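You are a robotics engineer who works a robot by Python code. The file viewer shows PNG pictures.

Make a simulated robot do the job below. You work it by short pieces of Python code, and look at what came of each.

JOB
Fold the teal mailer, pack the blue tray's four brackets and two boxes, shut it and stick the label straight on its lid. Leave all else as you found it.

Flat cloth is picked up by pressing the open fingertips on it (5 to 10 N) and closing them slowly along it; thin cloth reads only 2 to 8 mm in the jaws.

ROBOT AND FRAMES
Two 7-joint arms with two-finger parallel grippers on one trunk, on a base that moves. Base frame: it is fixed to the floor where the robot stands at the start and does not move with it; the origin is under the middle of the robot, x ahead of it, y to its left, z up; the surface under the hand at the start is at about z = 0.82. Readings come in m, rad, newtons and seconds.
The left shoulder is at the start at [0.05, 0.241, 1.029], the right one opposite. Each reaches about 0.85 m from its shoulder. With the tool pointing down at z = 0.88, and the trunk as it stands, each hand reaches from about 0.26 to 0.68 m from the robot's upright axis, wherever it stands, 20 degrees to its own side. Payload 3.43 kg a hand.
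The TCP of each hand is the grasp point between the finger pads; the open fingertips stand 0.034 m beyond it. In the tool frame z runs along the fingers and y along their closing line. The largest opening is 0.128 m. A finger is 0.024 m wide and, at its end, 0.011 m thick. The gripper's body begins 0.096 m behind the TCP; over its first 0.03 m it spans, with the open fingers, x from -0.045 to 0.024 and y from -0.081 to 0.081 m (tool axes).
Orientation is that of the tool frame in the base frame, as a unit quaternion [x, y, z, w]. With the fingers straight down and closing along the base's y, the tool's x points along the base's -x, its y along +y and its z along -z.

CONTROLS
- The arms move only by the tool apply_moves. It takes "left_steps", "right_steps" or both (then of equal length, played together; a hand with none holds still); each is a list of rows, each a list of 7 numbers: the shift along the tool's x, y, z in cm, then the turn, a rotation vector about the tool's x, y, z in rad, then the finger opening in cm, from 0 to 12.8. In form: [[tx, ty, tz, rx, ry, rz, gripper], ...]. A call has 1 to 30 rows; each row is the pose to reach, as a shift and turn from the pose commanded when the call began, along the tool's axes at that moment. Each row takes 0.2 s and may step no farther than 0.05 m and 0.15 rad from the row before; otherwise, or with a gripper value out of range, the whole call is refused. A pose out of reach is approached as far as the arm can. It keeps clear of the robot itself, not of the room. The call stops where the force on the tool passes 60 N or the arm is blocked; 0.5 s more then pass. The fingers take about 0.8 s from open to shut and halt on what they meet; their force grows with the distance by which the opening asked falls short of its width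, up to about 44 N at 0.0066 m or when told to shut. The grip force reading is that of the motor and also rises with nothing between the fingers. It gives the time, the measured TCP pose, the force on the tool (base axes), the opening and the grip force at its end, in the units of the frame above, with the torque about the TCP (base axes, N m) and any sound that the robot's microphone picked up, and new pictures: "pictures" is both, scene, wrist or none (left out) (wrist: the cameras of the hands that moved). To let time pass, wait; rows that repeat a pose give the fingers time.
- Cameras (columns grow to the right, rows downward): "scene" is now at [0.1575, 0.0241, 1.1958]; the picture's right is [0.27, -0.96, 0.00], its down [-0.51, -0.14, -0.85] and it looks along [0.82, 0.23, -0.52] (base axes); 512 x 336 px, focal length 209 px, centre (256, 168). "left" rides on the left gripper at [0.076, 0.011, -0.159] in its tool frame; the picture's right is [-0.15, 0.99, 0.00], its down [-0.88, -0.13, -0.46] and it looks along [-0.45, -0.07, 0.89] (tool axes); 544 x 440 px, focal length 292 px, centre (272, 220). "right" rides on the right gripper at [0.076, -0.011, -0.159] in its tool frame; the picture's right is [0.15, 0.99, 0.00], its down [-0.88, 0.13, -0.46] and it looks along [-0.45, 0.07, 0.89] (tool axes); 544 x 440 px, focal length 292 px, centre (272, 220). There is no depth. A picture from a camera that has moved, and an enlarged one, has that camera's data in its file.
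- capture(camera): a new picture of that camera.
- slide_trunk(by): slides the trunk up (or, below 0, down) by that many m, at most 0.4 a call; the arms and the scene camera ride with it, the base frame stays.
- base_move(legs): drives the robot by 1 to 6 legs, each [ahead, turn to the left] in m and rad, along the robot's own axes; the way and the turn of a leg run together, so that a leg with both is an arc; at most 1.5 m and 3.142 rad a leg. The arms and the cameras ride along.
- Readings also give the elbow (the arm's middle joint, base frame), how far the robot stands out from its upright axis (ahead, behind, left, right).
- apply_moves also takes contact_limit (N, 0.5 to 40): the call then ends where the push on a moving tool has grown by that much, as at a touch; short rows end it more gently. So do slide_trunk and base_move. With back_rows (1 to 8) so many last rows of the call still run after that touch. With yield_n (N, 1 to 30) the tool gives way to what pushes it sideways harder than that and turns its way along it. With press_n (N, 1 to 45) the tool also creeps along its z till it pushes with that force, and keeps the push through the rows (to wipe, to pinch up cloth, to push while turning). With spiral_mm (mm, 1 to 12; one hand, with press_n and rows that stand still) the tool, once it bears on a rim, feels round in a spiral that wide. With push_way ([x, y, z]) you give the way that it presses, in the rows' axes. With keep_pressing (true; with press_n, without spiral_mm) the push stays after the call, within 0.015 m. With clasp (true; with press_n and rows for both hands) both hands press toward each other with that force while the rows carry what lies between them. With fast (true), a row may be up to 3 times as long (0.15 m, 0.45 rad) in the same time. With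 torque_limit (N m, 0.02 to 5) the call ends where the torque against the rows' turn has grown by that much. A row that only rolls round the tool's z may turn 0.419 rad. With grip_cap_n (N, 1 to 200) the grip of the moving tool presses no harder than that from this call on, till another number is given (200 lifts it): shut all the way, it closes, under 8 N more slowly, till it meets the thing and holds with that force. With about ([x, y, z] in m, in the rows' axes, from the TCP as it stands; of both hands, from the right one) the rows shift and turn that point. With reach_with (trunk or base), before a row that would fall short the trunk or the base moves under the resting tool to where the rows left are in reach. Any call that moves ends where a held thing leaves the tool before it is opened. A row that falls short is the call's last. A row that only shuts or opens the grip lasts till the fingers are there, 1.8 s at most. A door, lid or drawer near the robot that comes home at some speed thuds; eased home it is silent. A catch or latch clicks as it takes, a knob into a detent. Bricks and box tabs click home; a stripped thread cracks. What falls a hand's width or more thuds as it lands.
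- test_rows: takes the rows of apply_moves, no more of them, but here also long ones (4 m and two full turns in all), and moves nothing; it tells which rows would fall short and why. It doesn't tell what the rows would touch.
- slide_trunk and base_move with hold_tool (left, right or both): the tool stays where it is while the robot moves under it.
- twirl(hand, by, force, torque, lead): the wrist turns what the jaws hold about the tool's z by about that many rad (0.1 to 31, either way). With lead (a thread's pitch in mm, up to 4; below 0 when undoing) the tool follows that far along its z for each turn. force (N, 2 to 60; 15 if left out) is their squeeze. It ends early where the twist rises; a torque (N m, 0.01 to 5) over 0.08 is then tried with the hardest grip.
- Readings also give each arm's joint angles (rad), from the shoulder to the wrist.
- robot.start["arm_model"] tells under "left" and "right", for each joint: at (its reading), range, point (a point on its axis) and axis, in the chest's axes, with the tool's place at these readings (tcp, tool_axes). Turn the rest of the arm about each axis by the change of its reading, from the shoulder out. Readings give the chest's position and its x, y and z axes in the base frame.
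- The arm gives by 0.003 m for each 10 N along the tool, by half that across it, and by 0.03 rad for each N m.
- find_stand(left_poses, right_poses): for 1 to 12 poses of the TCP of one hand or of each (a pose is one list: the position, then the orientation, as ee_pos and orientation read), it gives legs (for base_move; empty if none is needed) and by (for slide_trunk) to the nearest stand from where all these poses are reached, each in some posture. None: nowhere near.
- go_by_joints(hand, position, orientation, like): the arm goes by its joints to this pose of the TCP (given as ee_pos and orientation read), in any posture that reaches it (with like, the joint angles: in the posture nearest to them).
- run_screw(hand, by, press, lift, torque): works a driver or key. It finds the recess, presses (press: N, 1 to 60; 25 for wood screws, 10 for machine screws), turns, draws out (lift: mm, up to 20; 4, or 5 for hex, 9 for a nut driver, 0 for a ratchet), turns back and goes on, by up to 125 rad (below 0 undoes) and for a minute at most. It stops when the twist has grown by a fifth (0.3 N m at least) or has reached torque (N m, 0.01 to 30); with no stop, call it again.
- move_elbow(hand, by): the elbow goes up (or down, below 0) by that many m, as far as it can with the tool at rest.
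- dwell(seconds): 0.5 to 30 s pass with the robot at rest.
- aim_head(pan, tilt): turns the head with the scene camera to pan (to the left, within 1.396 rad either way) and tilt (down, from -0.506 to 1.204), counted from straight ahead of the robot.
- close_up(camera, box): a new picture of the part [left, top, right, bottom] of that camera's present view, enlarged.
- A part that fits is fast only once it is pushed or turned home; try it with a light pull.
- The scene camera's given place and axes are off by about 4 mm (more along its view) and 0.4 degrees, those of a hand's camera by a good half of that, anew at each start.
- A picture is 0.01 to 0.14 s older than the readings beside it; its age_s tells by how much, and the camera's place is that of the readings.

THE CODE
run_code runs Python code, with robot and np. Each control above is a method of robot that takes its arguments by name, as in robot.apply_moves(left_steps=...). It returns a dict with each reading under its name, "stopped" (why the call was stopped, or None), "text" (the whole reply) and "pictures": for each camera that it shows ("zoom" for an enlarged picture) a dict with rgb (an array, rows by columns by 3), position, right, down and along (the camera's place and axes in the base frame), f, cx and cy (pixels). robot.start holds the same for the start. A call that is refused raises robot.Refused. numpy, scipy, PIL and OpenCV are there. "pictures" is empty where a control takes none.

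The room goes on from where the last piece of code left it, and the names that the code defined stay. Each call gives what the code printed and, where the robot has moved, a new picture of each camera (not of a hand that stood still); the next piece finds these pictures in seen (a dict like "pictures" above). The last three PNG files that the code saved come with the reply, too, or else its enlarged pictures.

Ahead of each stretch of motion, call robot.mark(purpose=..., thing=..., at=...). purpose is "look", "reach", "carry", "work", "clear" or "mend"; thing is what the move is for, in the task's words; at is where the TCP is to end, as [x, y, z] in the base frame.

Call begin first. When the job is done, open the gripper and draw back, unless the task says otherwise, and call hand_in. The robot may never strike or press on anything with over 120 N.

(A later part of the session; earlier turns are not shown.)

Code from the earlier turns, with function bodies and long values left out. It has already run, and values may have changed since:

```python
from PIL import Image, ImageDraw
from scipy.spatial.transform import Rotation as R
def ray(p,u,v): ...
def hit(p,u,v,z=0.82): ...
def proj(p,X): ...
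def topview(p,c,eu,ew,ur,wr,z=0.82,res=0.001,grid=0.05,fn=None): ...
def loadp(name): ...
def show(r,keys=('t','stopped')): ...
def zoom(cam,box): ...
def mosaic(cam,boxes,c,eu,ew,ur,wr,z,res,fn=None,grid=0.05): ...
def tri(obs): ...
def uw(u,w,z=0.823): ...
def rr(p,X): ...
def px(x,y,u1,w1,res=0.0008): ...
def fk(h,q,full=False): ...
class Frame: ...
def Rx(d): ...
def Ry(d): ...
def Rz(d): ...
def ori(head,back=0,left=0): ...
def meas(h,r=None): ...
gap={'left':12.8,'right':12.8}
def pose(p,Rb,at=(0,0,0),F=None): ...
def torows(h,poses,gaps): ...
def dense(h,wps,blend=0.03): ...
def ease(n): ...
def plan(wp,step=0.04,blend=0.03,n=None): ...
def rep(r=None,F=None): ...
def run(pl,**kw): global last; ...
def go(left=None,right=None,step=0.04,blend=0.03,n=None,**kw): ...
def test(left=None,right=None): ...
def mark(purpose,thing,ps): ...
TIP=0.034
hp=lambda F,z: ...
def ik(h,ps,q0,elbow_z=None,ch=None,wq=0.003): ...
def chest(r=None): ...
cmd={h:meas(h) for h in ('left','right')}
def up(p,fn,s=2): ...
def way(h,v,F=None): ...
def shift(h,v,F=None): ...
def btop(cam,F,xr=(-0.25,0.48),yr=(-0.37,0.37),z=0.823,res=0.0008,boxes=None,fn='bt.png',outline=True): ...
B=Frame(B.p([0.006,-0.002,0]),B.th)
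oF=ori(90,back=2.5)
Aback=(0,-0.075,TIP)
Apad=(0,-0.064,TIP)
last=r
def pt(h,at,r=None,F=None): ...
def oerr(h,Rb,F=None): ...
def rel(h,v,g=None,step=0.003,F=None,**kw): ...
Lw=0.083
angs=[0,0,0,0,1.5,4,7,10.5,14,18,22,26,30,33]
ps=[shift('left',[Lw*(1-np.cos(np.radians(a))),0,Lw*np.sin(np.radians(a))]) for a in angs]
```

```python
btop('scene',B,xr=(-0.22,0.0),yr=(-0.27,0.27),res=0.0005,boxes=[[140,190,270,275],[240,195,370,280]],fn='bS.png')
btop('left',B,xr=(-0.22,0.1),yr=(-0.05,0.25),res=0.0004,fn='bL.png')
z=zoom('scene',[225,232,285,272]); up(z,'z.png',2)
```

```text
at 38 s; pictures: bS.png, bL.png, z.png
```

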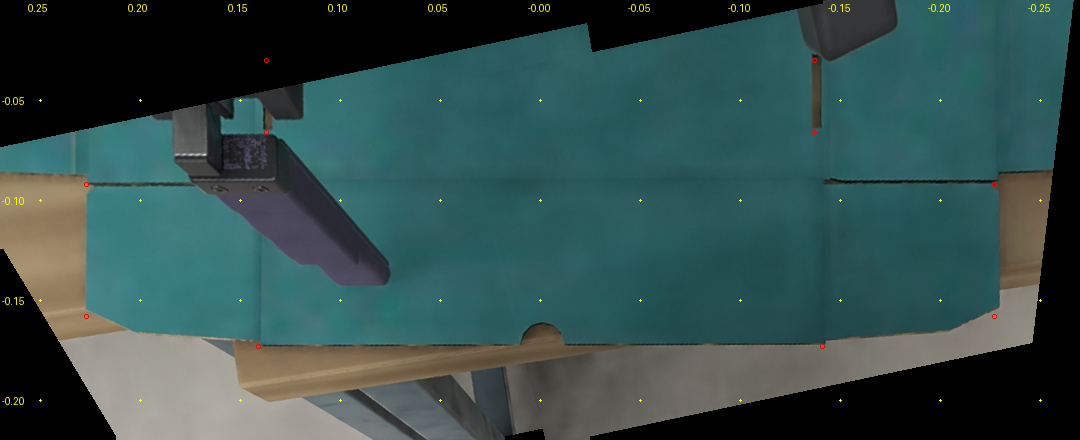

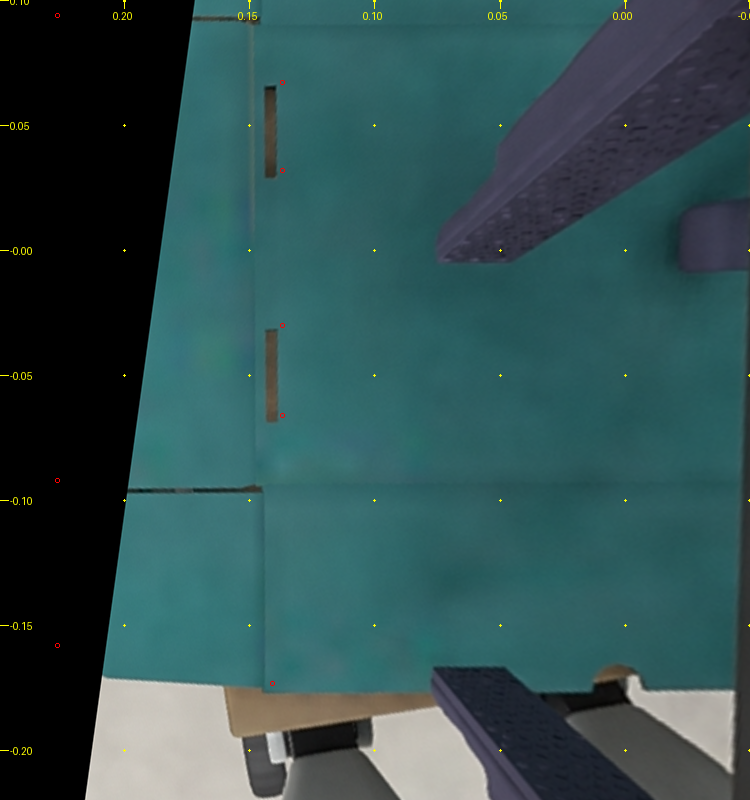

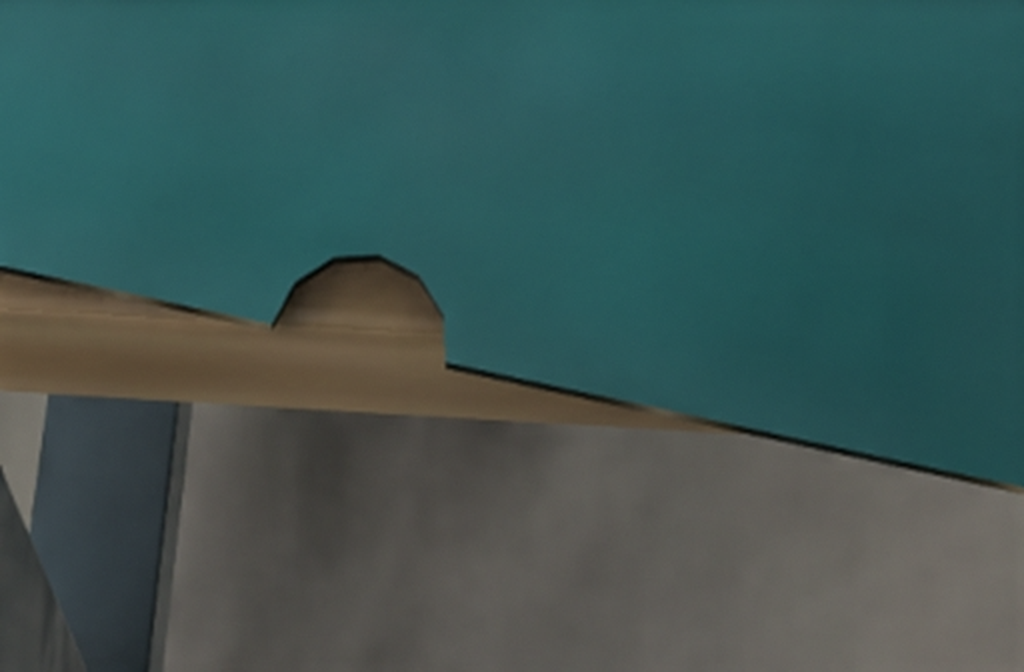

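```python
tg=pose([-0.178,0.070,0.0002],oF,Apad)
mark('mend','front wall of the teal mailer',tg)
go(left=[(pose([-0.180,0.070,0.02],oF,Apad),12.8),(pose([-0.1795,0.070,0.003],oF,Apad),12.8)],step=0.02,blend=0.01)
print('pad corner',pt('left',Apad),oerr('left',oF))
rel('left',[0,0,-0.007],step=0.002,contact_limit=2)
print('pad corner',pt('left',Apad))
rel('left',[0.012,0,0.0],step=0.002,contact_limit=4)
print('pad corner',pt('left',Apad))
def still(h,n=3,**kw):
    r=run({h:([cmd[h]]*n,[gap[h]]*n)},**kw); return r
still('left',5,press_n=5,push_way=way('left',[1,0,0]),keep_pressing=True); rep()
print('pad corner',pt('left',Apad))
z=zoom('left',[150,165,220,225])
```

```text
t 39.3 stopped: None
 l box [-117.9, 69.6, 39.8] F [0.3, -0.4, -0.1] T [-0.0, 0.02, -0.01] gap 0.1281 gf 0.1 q [1.37, 0.58, -1.5, 2.17, 1.36, -1.63, -0.16]
 r box [2.7, -77.2, 38.5] F [0.1, -1.6, 32.5] T [-0.25, 0.04, -0.13] gap 0.0896 gf 0.0 q [1.55, 0.48, -1.72, 1.98, -1.93, 1.43, -1.58]
  > left joints allow a turn about the tool's z of: [2.793, -3.142]
pad corner [-180.1   70.2    2.7] [ 0.28 -0.28 -0.43]
t 40.7 stopped: stopped in row 5 (left hand): the force on the tool changed by as much as was asked; the commanded pose now lies on the row's line, as far along as the tool got
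 l box [-117.5, 70.9, 36.6] F [1.1, -0.5, 0.7] T [0.02, -0.03, -0.01] gap 0.1281 gf 0.1 q [1.36, 0.58, -1.51, 2.17, 1.35, -1.62, -0.16]
 r box [2.7, -77.2, 38.5] F [0.9, -2.8, 33.1] T [-0.22, 0.0, -0.11] gap 0.0896 gf 0.1 q [1.55, 0.48, -1.72, 1.98, -1.93, 1.43, -1.58]
  > left joints allow a turn about the tool's z of: [2.793, -3.316]
  > stopped in row 5 (left hand): the force on the tool changed by as much as was asked; the commanded pose now lies on the row's line, as far along as the tool got
pad corner [-179.8   71.4   -0.3]
t 42.3 stopped: stopped in row 6 (left hand): the force on the tool changed by as much as was asked; the commanded pose now lies on the row's line, as far along as the tool got
 l box [-112.7, 69.1, 37.6] F [-1.1, 0.1, 0.1] T [0.02, 0.04, -0.04] gap 0.1281 gf 0.0 q [1.36, 0.57, -1.5, 2.14, 1.36, -1.62, -0.18]
 r box [2.7, -77.2, 38.5] F [1.5, -2.8, 32.5] T [-0.24, 0.02, -0.08] gap 0.0896 gf 0.1 q [1.55, 0.48, -1.72, 1.98, -1.93, 1.43, -1.58]
  > left joints allow a turn about the tool's z of: [2.793, -3.316]
  > stopped in row 6 (left hand): the force on the tool changed by as much as was asked; the commanded pose now lies on the row's line, as far along as the tool got
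pad corner [-175.2   69.6    1. ]
t 43.5 stopped: None
 l box [-111.3, 70.2, 36.7] F [-5.1, 0.7, 0.9] T [0.0, 0.19, 0.04] gap 0.1281 gf 0.2 q [1.36, 0.56, -1.51, 2.13, 1.37, -1.62, -0.18]
 r box [2.7, -77.2, 38.5] F [2.1, -2.8, 32.2] T [-0.2, -0.0, -0.1] gap 0.0896 gf 0.0 q [1.55, 0.48, -1.72, 1.98, -1.93, 1.43, -1.58]
  > left joints allow a turn about the tool's z of: [2.793, -3.316]
pad corner [-174.2   70.9    0.8]
at 44 s; pictures: scene, left, 063_zoom.png
```

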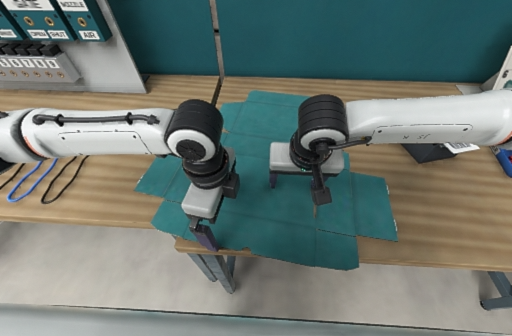

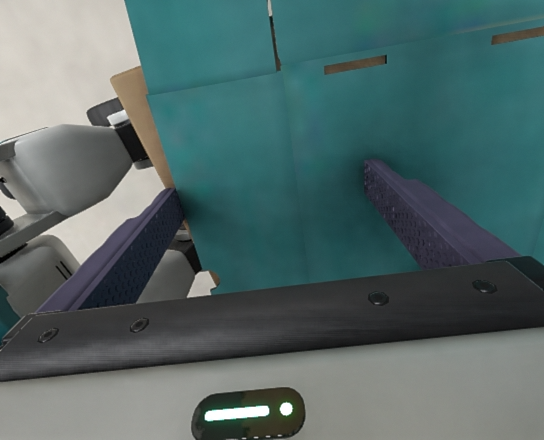

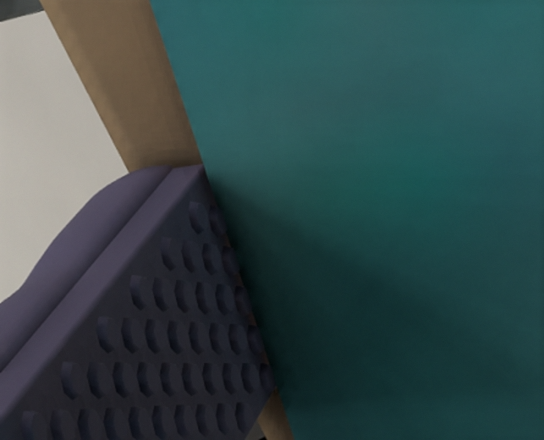

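```python
def lift(h,dz,dh,dirv,N,n=2,F=None):
    d=np.array(dirv,float)
    ps=[shift(h,(np.array([0,0,dz])+d*dh)*(i+1)/n,F) for i in range(n)]
    run({h:(ps,[gap[h]]*n)},press_n=N,push_way=way(h,d,F),keep_pressing=True)
    r=last; print(r['t'],r['stopped'],'F',(F or B).iv(r[h+'_force']).round(1),'T',(F or B).iv(r[h+'_torque']).round(2))
lift('left',0.004,0.0001,[1,0,0],5); print(pt('left',Apad),oerr('left',oF))
z=zoom('left',[150,165,220,225]); z=zoom('scene',[180,225,250,271])
```

```text
44.2 None F [-3.7 -0.1 -1.1] T [-0.02  0.07  0.02]
[-175.2   69.5    4.7] [ 0.28  0.64 -0.43]
at 44 s; pictures: scene, left, 066_zoom.png, 067_zoom.png
```

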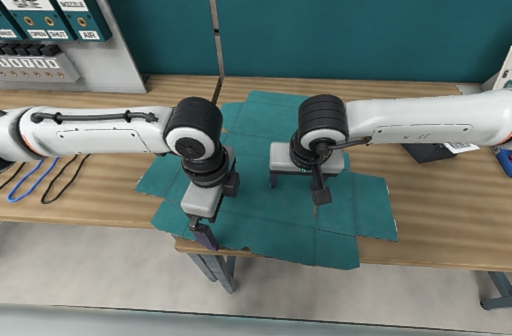

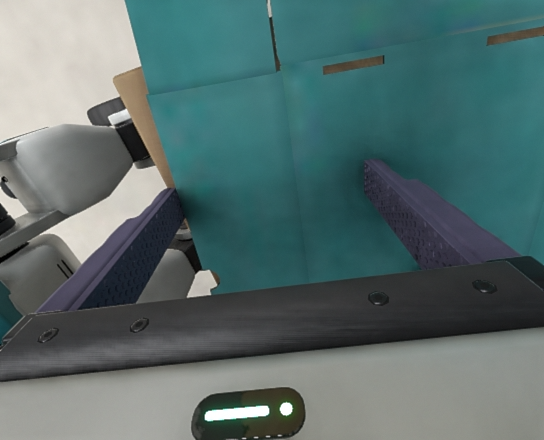

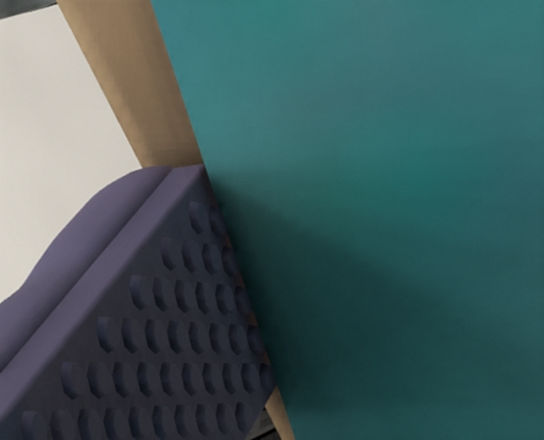

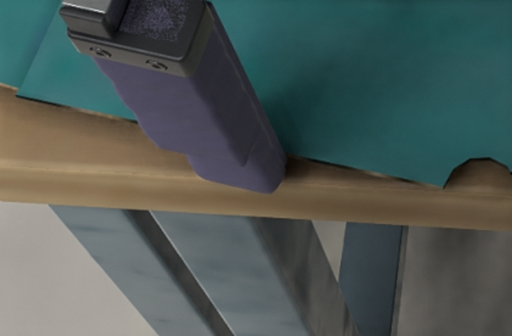

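```python
mark('work','front wall of the teal mailer',shift('left',[0.004,0,0.025]))
still('left',3,press_n=8,push_way=way('left',[1,0,0]),keep_pressing=True); print(B.iv(last['left_force']).round(1),pt('left',Apad))
h0=0.004
for dz in (0.004,0.005,0.006):
    h1=h0+dz; dh=np.sqrt(Lw**2-h0**2)-np.sqrt(Lw**2-h1**2); h0=h1
    lift('left',dz,dh+0.0002,[1,0,0],8); print(pt('left',Apad),oerr('left',oF))
    if B.iv(last['left_force'])[0]>-2: break
rep()
z=zoom('left',[150,165,220,225]); z=zoom('scene',[180,225,250,271])
```

```text
[-9.8  1.8 -1. ] [-175.1   69.6    4.8]
45.9 None F [-8.2  1.6 -1.6] T [ 0.03  0.13 -0.04]
[-173.4   71.3    8.1] [ 0.49  0.78 -0.59]
46.6 None F [-7.1  2.  -2.9] T [ 0.01  0.17 -0.06]
[-172.4   70.6   12.8] [ 0.4   0.84 -0.69]
47.4 None F [-8.2  1.5 -2.2] T [ 0.02  0.14 -0.01]
[-171.5   70.2   19.8] [ 0.34  0.74 -0.69]
t 47.4 stopped: None
 l box [-108.6, 69.2, 55.7] F [-8.2, 1.5, -2.2] T [0.02, 0.14, -0.01] gap 0.1281 gf 0.0 q [1.39, 0.56, -1.47, 2.13, 1.42, -1.66, -0.19]
 r box [2.8, -77.1, 38.5] F [1.6, -0.9, 32.6] T [-0.2, -0.0, -0.12] gap 0.0896 gf 0.0 q [1.55, 0.48, -1.72, 1.98, -1.93, 1.43, -1.58]
  > left joints allow a turn about the tool's z of: [2.793, -3.142]
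at 47 s; pictures: scene, left, 073_zoom.png, 074_zoom.png
```

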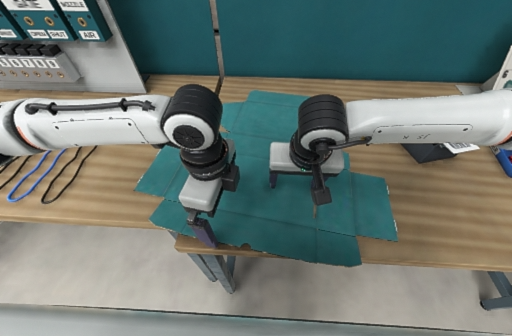

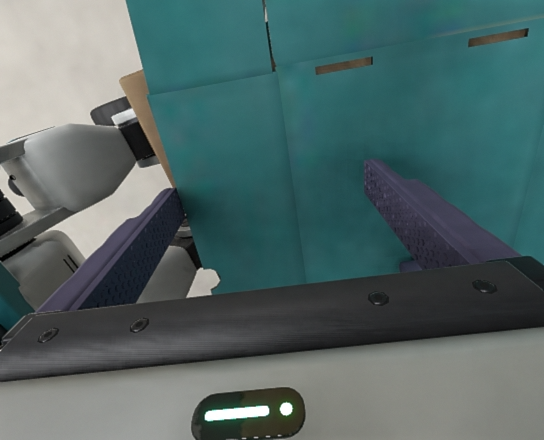

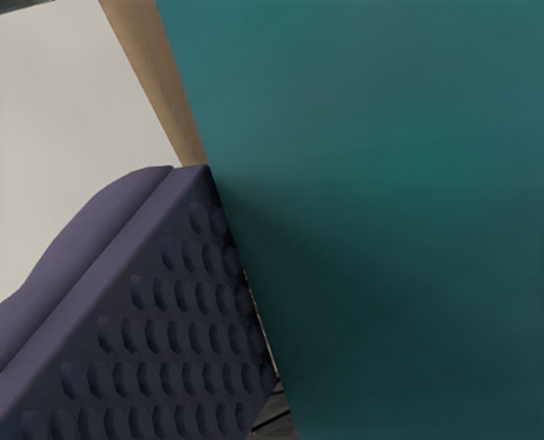

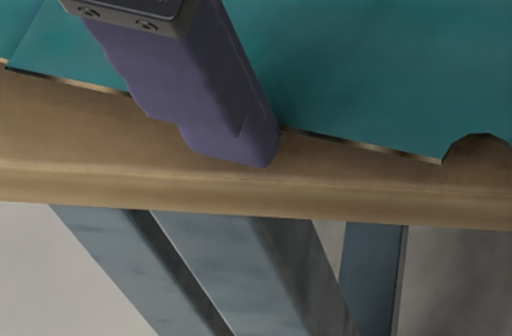

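```python
a0=np.degrees(np.arcsin(0.019/Lw))
angs=[17,22,27,32,37,41,45]
cs=lambda a:np.cos(np.radians(a)); sn=lambda a:np.sin(np.radians(a))
ps=[shift('left',[Lw*(cs(a0)-cs(a)),0,Lw*(sn(a)-sn(a0))]) for a in angs]
mark('work','front wall of the teal mailer',ps[-1])
run({'left':(ps,[12.8]*len(ps))},press_n=8,push_way=way('left',[1,0,0])); rep()
print('pad corner',pt('left',Apad),oerr('left',oF))
z=zoom('left',[130,145,240,235]); z=zoom('scene',[140,170,380,275])
```

```text
t 49.2 stopped: None
 l box [-74.2, 69.3, 97.2] F [-0.5, -0.3, -0.1] T [0.0, -0.02, -0.02] gap 0.1281 gf 0.1 q [1.47, 0.52, -1.4, 2.0, 1.5, -1.71, -0.27]
 r box [2.9, -77.0, 38.5] F [0.9, -1.8, 32.4] T [-0.22, 0.01, -0.2] gap 0.0896 gf 0.0 q [1.55, 0.48, -1.72, 1.98, -1.93, 1.43, -1.58]
  > left joints allow a turn about the tool's z of: [2.618, -3.316]
pad corner [-136.8   70.    60.7] [ 0.31  0.23 -0.43]
at 49 s; pictures: scene, left, 077_zoom.png, 078_zoom.png
```

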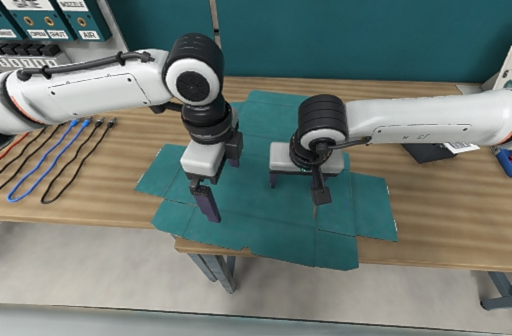

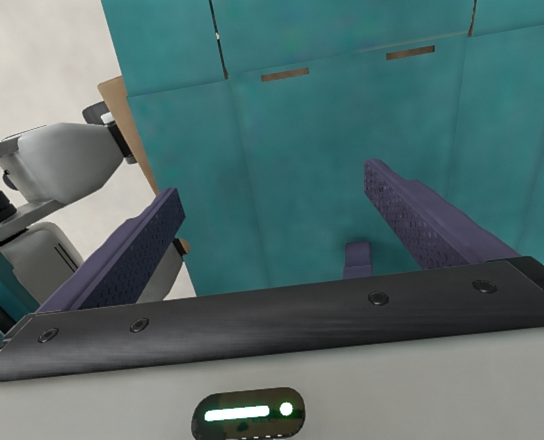

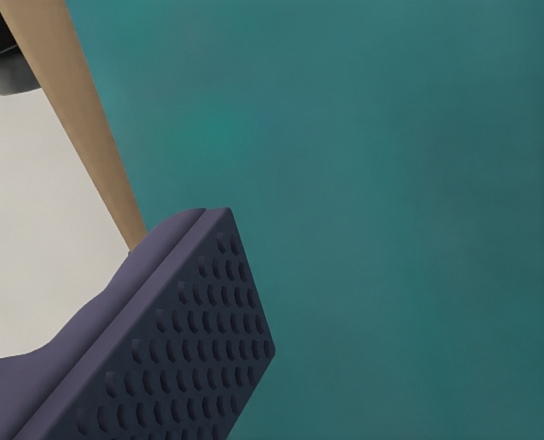

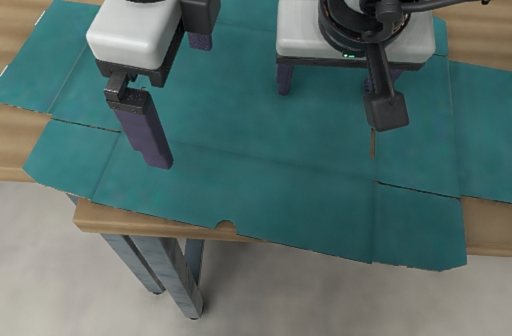

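```python
tg=shift('right',[-0.021,0.020,0])
mark('mend','teal mailer',tg)
pl=plan({'right':[(tg,9)]},step=0.007)
end=shift('right',[-0.020,0.019,0])
pl['right']=(pl['right'][0]+[end]*2,pl['right'][1]+[9]*2)
p0=pt('right',(0,0,0))
run(pl,press_n=32,push_way=way('right',[0,0,-1]),keep_pressing=True); rep()
d=(pt('right',(0,0,0))-p0)/1000; print(d)
B=Frame(B.p([d[0],d[1],0]),B.th)
btop('scene',B,boxes=[[110,160,280,282],[240,165,410,287],[160,80,330,192]],fn='bS.png')
btop('left',B,xr=(-0.22,0.12),yr=(-0.05,0.28),res=0.0004,fn='bL.png') if False else None
```

```text
t 51.0 stopped: None
 l box [-73.7, 69.0, 97.0] F [0.8, 0.2, -0.2] T [0.01, -0.01, -0.01] gap 0.1281 gf 0.1 q [1.47, 0.52, -1.4, 2.01, 1.5, -1.71, -0.27]
 r box [-13.6, -62.9, 37.7] F [7.8, -8.7, 31.7] T [-0.09, -0.2, 0.04] gap 0.0901 gf 0.1 q [1.55, 0.42, -1.71, 2.0, -1.95, 1.46, -1.5]
  > right joints allow a turn about the tool's z of: [4.887, -1.571]
[-0.0165  0.0141 -0.0008]
at 51 s; pictures: scene, right, bS.png
```

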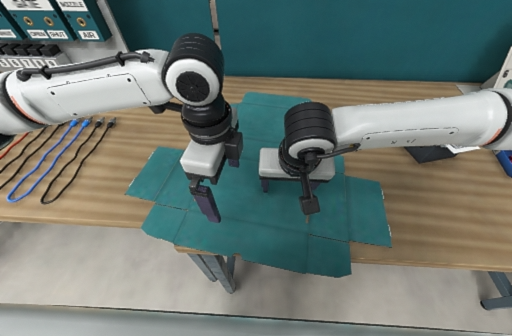

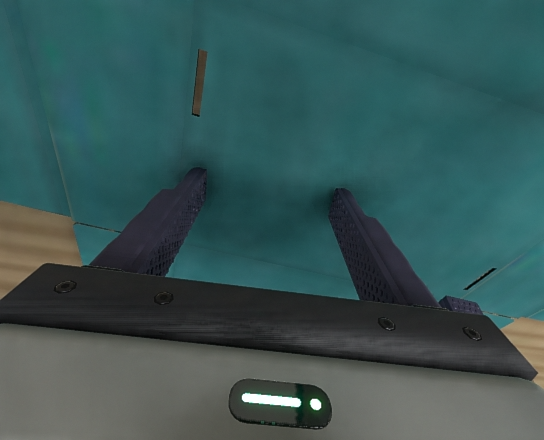

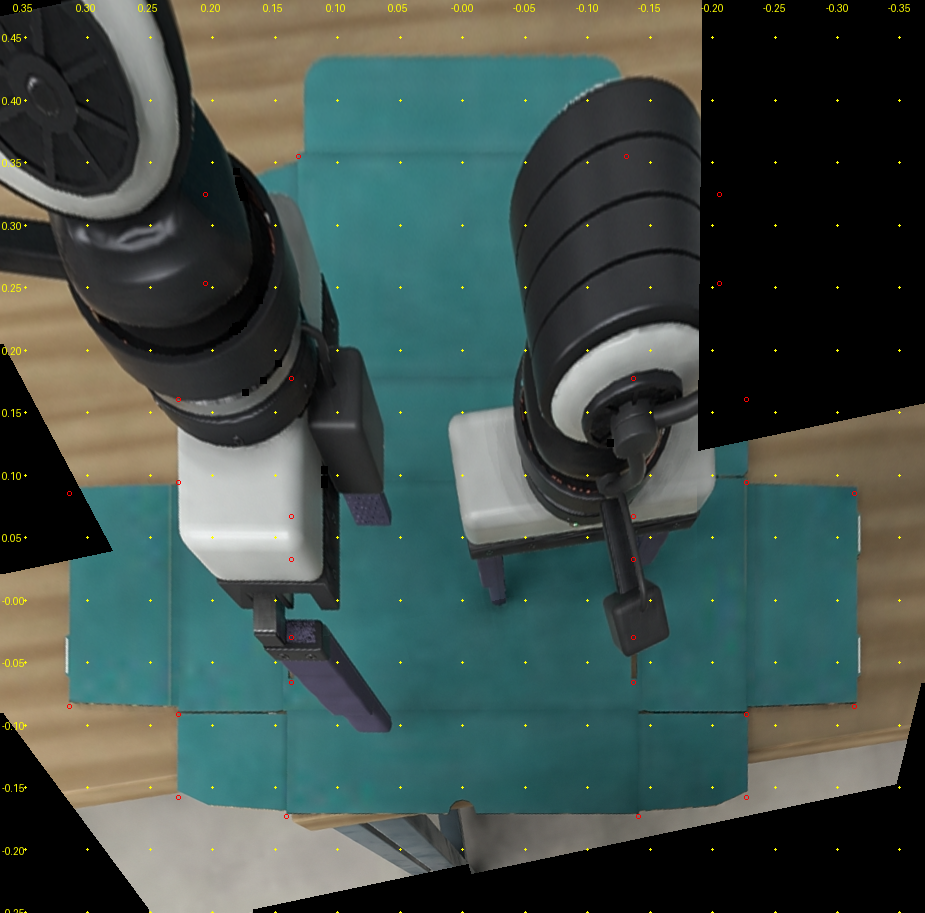

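```python
ps=[shift('right',v) for v in ([0.001,0.003,0],[0.002,0.005,0],[0.002,0.005,0],[0.0035,0.002,0],[0.0035,0.0005,0],[0.0035,0.0005,0])]
p0=pt('right',(0.012,0,TIP))
run({'right':(ps,[9]*6)},press_n=32,push_way=way('right',[0,0,-1]),keep_pressing=True); rep()
d=(pt('right',(0.012,0,TIP))-p0)/1000; print(d)
B=Frame(B.p([0.001,d[1]+0.0005,0]),B.th)
oF2=ori(90,back=14)
tg=pose([-0.176,0.075,-0.010],oF2,Apad)
mark('reach','front wall of the teal mailer',tg)
go(left=[(pose([-0.190,0.075,0.03],oF2,Apad),12.8),(pose([-0.181,0.075,-0.010],oF2,Apad),12.8)],step=0.025,blend=0.012)
print('pad corner',pt('left',Apad),oerr('left',oF2))
btop('left',B,xr=(-0.22,0.12),yr=(-0.05,0.28),res=0.0004,fn='bL.png')
```

```text
t 52.4 stopped: None
 l box [-57.7, 55.7, 97.1] F [-0.1, 0.4, 0.3] T [-0.01, 0.03, 0.02] gap 0.1281 gf 0.0 q [1.47, 0.52, -1.4, 2.01, 1.5, -1.71, -0.27]
 r box [0.6, -72.5, 39.5] F [-0.2, -1.0, 30.9] T [-0.32, 0.04, -0.19] gap 0.0897 gf 0.2 q [1.54, 0.41, -1.71, 1.98, -1.93, 1.45, -1.52]
  > right joints allow a turn about the tool's z of: [4.887, -1.571]
[-0.0028  0.0044  0.0018]
t 54.2 stopped: None
 l box [-126.7, 73.9, 38.2] F [0.2, -0.3, 0.3] T [0.03, 0.03, -0.01] gap 0.1281 gf 0.1 q [1.32, 0.71, -1.55, 2.44, 1.1, -1.62, -0.02]
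 r box [-0.4, -77.4, 39.5] F [-0.5, -0.4, 32.5] T [-0.27, 0.12, -0.18] gap 0.0897 gf 0.1 q [1.54, 0.41, -1.71, 1.98, -1.93, 1.45, -1.52]
  > left joints allow a turn about the tool's z of: [3.142, -3.142]
pad corner [-180.3   73.7  -10.5] [-0.15 -0.29  0.15]
at 54 s; pictures: scene, right, left, bL.png
```

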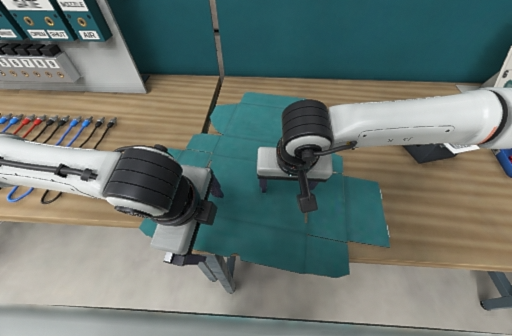

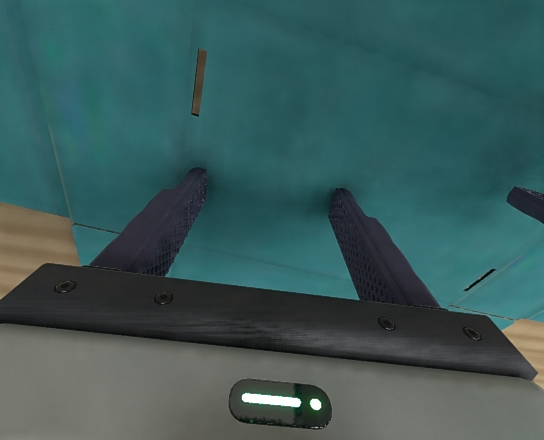

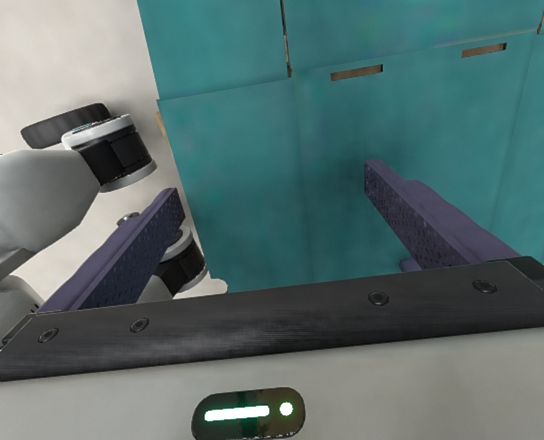

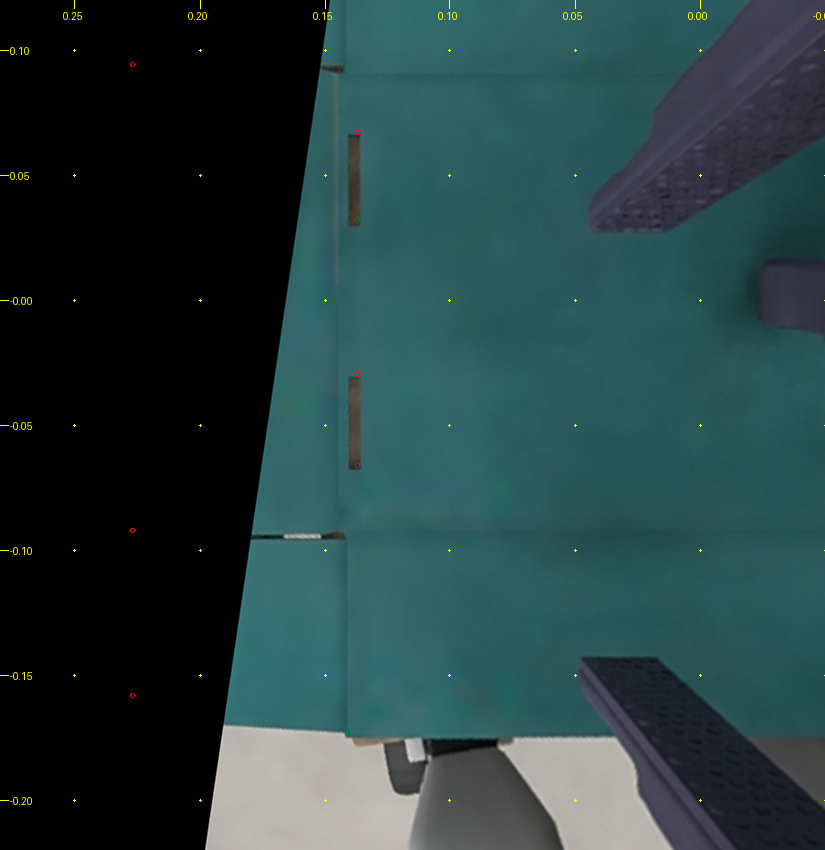

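```python
rel('left',[0.0105,0,0],step=0.003,contact_limit=3)
Ac=(0,-0.064,0.0235)
c0=pt('left',Ac)/1000; print('contact pt',c0*1000)
hx=c0[0]+Lw; hz=0.002
def wallpt(th): return np.array([hx-Lw*cs(th)-hz*sn(th),0.075,hz+Lw*sn(th)-hz*cs(th)])
ps=[]
for th in (0,3,8,14,21,29,38,48,58):
    ps.append(pose(wallpt(th)+np.array([0.0015,0,0]),ori(90,back=14*max(0,1-th/48)),Ac))
for x in (-0.028,-0.016,-0.004,0.007,0.015,0.0195):
    ps.append(pose([hx+x,0.075,0.062],ori(90),Apad))
mark('work','front wall of the teal mailer',ps[-1])
ps+=[ps[-1]]*2
run({'left':(ps,[12.8]*len(ps))}); rep(); print(hx,pt('left',Apad))
```

```text
t 55.8 stopped: stopped in row 5 (left hand): the force on the tool changed by as much as was asked; the commanded pose now lies on the row's line, as far along as the tool got
 l box [-119.8, 75.7, 37.8] F [-0.9, -0.7, 0.3] T [-0.0, 0.08, 0.02] gap 0.1281 gf 0.1 q [1.32, 0.71, -1.54, 2.42, 1.1, -1.61, -0.04]
 r box [-0.4, -77.4, 39.5] F [-1.5, -0.3, 33.5] T [-0.23, 0.08, -0.15] gap 0.0897 gf 0.1 q [1.54, 0.41, -1.71, 1.98, -1.93, 1.45, -1.52]
  > left joints allow a turn about the tool's z of: [3.142, -3.316]
  > stopped in row 5 (left hand): the force on the tool changed by as much as was asked; the commanded pose now lies on the row's line, as far along as the tool got
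contact pt [-176.1   75.5   -0.7]
t 59.5 stopped: None
 l box [-11.6, 75.1, 96.1] F [-4.2, 1.9, -1.0] T [0.04, 0.11, -0.08] gap 0.1281 gf 0.0 q [1.46, 0.52, -1.39, 1.79, 1.51, -1.72, -0.47]
 r box [-0.3, -77.2, 39.5] F [-0.8, -0.8, 31.8] T [-0.2, 0.06, -0.16] gap 0.0896 gf 0.0 q [1.54, 0.41, -1.71, 1.98, -1.93, 1.45, -1.51]
  > left joints allow a turn about the tool's z of: [2.443, -3.491]
-0.0931 [-75.8  75.3  62.4]
at 59 s; pictures: scene, left
```

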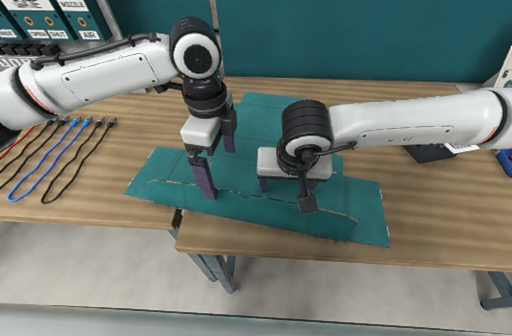

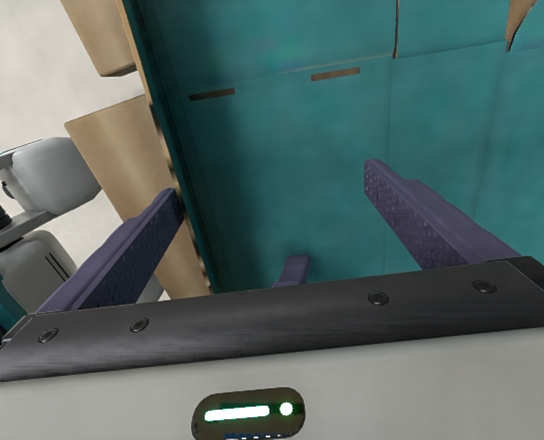

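```python
mark('clear','front wall of the teal mailer',shift('left',[-0.034,0,0]))
for dx in (-0.012,-0.011,-0.011):
    ps=[shift('left',[dx/2,0,0]),shift('left',[dx,0,0])]
    run({'left':(ps,[12.8]*2)}); print(pt('left',Apad),B.iv(last['left_force']).round(1),B.iv(last['left_torque']).round(2))
def overlay(p,segs,F=None,fn=None,s=1,col=(255,0,0)):
    F=F or B
    im=Image.fromarray(p['rgb'])
    if s!=1: im=im.resize((im.width*s,im.height*s),Image.LANCZOS)
    dr=ImageDraw.Draw(im)
    for k,seg in enumerate(segs):
        uv=[tuple(proj(p,F.p(x))*s) for x in seg]
        if len(uv)==1: a,b=uv[0]; dr.ellipse([a-2,b-2,a+2,b+2],outline=col)
        else: dr.line(uv,fill=col)
    if fn: im.save(fn)
    return im
def fwall(th,y,L=0.083,off=0.0): return [-0.092-L*cs(th),y,0.002+L*sn(th)]
z=zoom('scene',[130,150,380,260])
overlay(z,[[fwall(t,y)] for t in (70,80,90,100) for y in (-0.141,0.141)],fn='o1.png',s=2)
overlay(robot.capture(camera='left')['pictures']['left'],[[fwall(t,y)] for t in (70,80,90,100) for y in (0.141,0.11,0.05)],fn='o2.png',s=2)
```

```text
[-85.5  75.5  64.2] [-2.7  0.7  1.1] [ 0.03  0.17 -0.09]
[-96.4  75.4  62.8] [-2. -0.  1.] [ 0.01  0.08 -0.07]
[-107.6   74.3   62.2] [-1.9 -0.3 -0.8] [ 0.   -0.04 -0.04]
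at 62 s; pictures: scene, left, o1.png, o2.png
```

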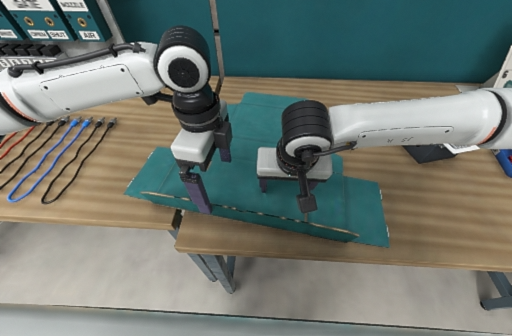

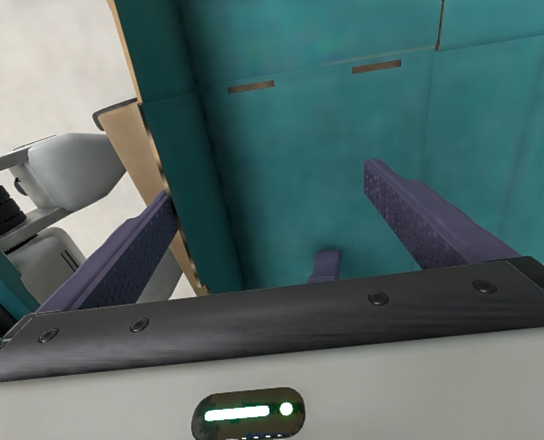

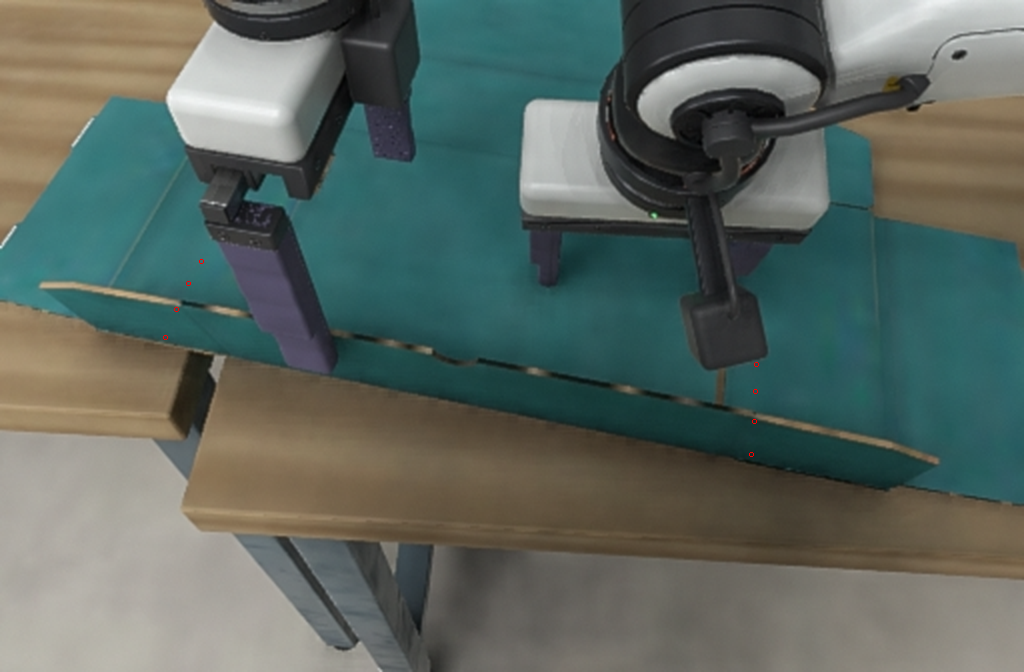

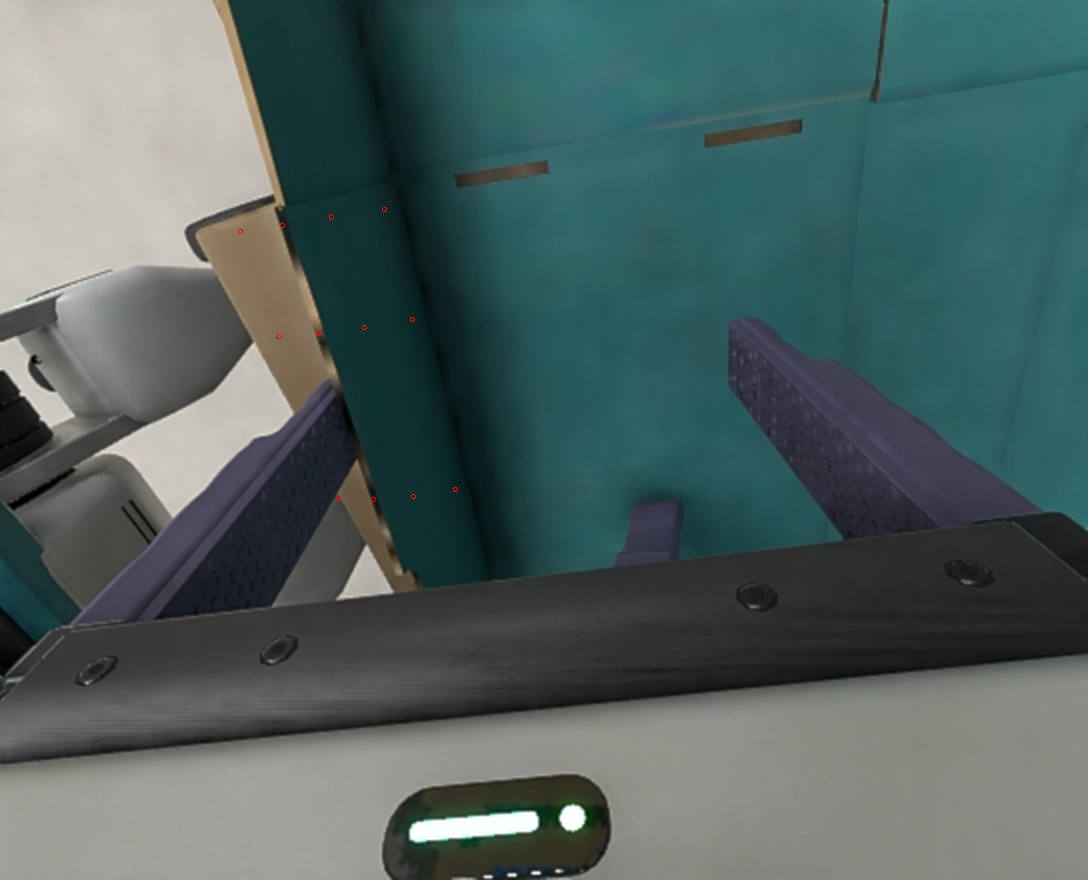

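```python
mark('clear','front wall of the teal mailer',shift('left',[-0.036,0,-0.012]))
ps=[shift('left',[-0.012*k,0,-0.004*k]) for k in (1,2,3)]
run({'left':(ps,[12.8]*3)}); print(pt('left',Apad),B.iv(last['left_force']).round(1),B.iv(last['left_torque']).round(2))
z=zoom('scene',[130,160,380,270])
overlay(z,[[fwall(t,y)] for t in (50,60,70,80) for y in (-0.141,0.141)],fn='o1.png',s=2)
overlay(robot.capture(camera='left')['pictures']['left'],[[fwall(t,y)] for t in (50,60,70,80) for y in (0.141,0.11,0.05)],fn='o2.png',s=2)
```

```text
[-144.4   75.4   50.2] [ 0.4 -0.   0.6] [ 0.01  0.01 -0.03]
at 63 s; pictures: scene, left, o1.png, o2.png
```

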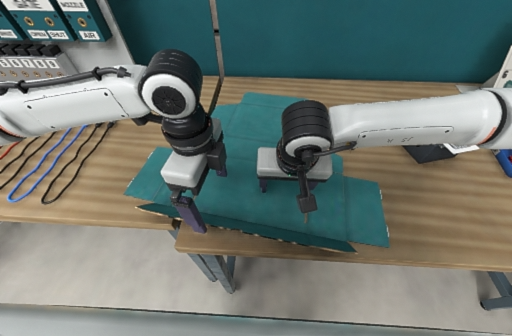

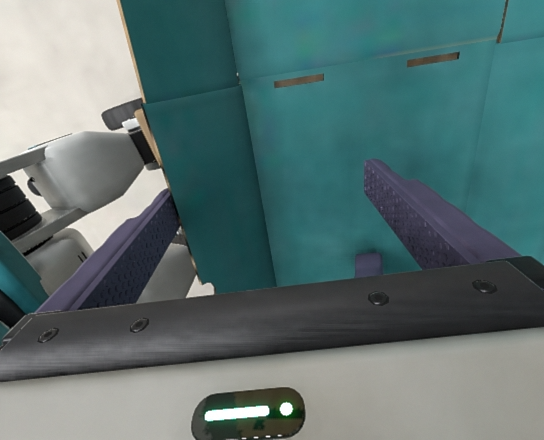

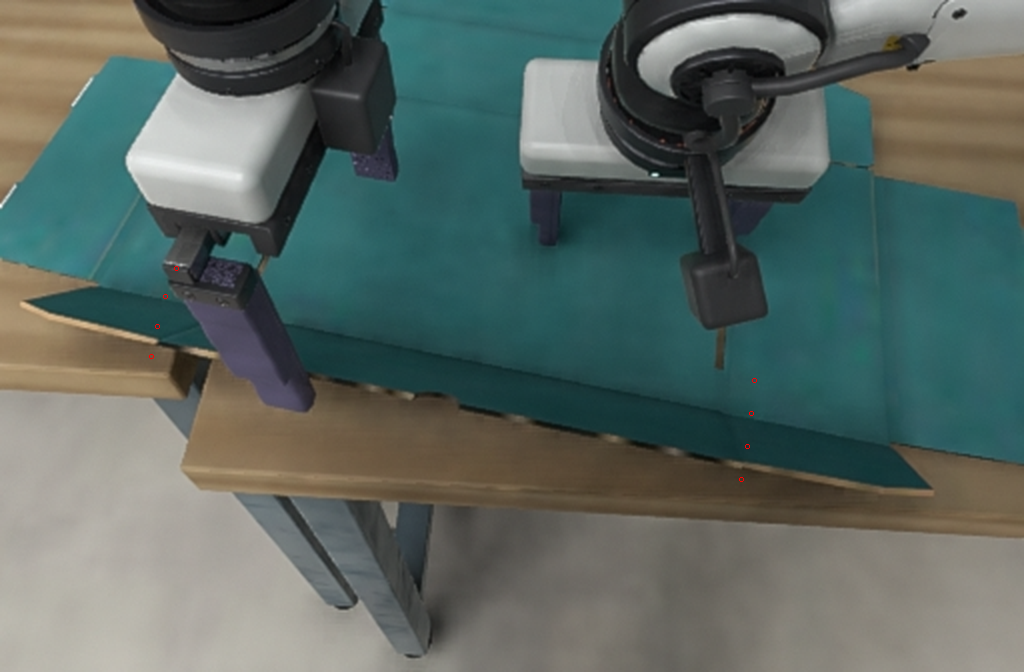

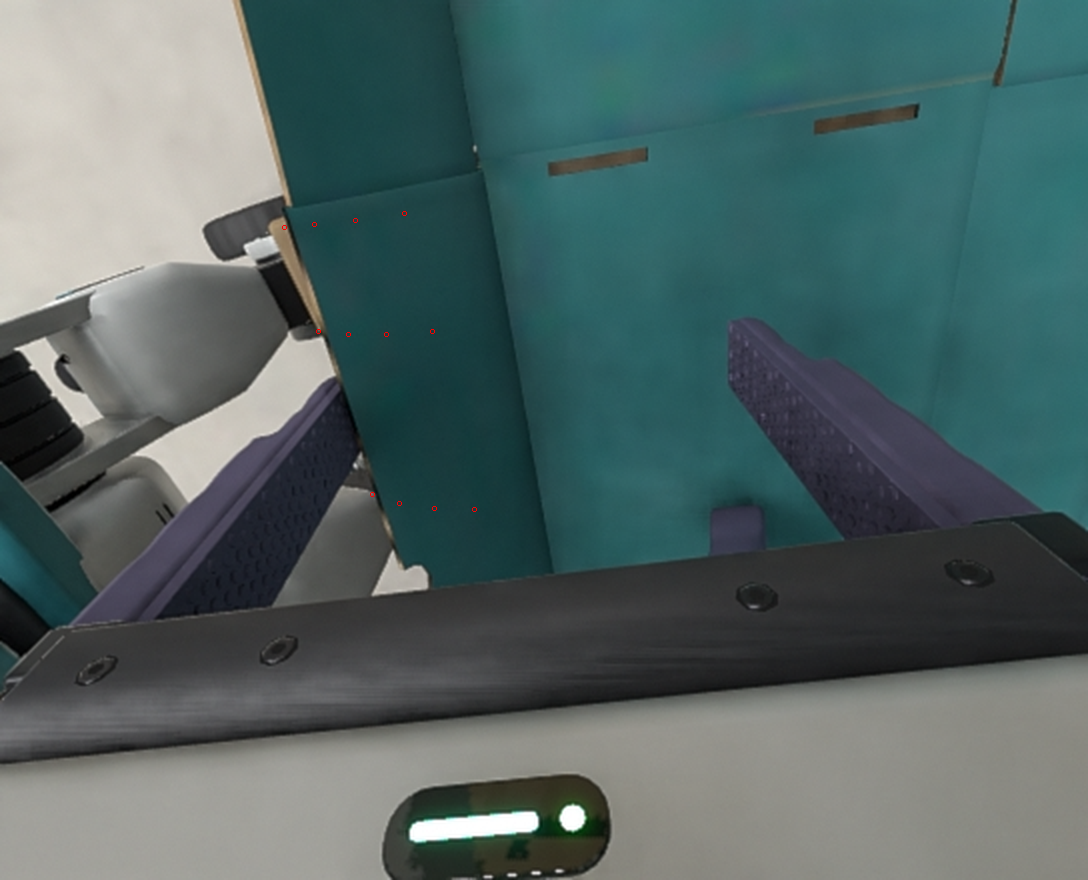

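```python
def face(th,r,t=0.002,y=0.075): return np.array([hx-r*cs(th)-t*sn(th),y,0.002+r*sn(th)-t*cs(th)])
ps=[pose([-0.132,0.075,0.058],ori(90),Apad),pose([-0.113,0.075,0.064],ori(90),Apad)]+[pose(face(t,0.064),ori(90),Apad) for t in (92,108,122,134,142,146,146,146)]
mark('work','front wall of the teal mailer',ps[-1])
run({'left':(ps,[12.8]*len(ps))}); rep(); print(pt('left',Apad))
z=zoom('scene',[130,150,380,260])
overlay(z,[[fwall(t,y)] for t in (130,140,150,160) for y in (-0.141,0.141)],fn='o0.png',s=2)
ps=[pose(face(t,0.064),ori(90),Apad) for t in (136,120,104,90)]+[pose([-0.108,0.075,0.064],ori(90),Apad),pose([-0.118,0.075,0.063],ori(90),Apad)]
mark('clear','front wall of the teal mailer',ps[-1])
run({'left':(ps,[12.8]*len(ps))}); rep(); print(pt('left',Apad))
z=zoom('scene',[130,160,380,270])
overlay(z,[[fwall(t,y)] for t in (70,80,90,100) for y in (-0.141,0.141)],fn='o1.png',s=2)
overlay(robot.capture(camera='left')['pictures']['left'],[[fwall(t,y)] for t in (70,80,90,100) for y in (0.141,0.11,0.05)],fn='o2.png',s=1)
```

```text
t 64.7 stopped: None
 l box [21.8, 74.2, 77.9] F [-5.7, 1.2, 8.1] T [0.03, 0.67, -0.04] gap 0.1281 gf 0.2 q [1.44, 0.46, -1.41, 1.62, 1.48, -1.69, -0.58]
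 r box [-0.3, -77.2, 39.5] F [1.0, 0.8, 32.1] T [-0.21, 0.02, -0.22] gap 0.0896 gf 0.1 q [1.54, 0.41, -1.71, 1.98, -1.93, 1.45, -1.51]
  > left joints allow a turn about the tool's z of: [2.443, -3.665]
[-42.9  74.4  45.2]
t 66.7 stopped: None
 l box [-54.8, 73.2, 98.2] F [0.1, 0.3, -0.3] T [-0.03, 0.04, 0.01] gap 0.1281 gf 0.0 q [1.45, 0.58, -1.38, 1.98, 1.52, -1.72, -0.35]
 r box [-0.2, -77.3, 39.5] F [-0.7, 0.4, 32.8] T [-0.28, 0.05, -0.19] gap 0.0896 gf 0.0 q [1.54, 0.41, -1.71, 1.98, -1.94, 1.45, -1.51]
  > left joints allow a turn about the tool's z of: [2.618, -3.316]
[-118.8   73.2   64.2]
at 67 s; pictures: scene, left, o0.png, o1.png, o2.png
```

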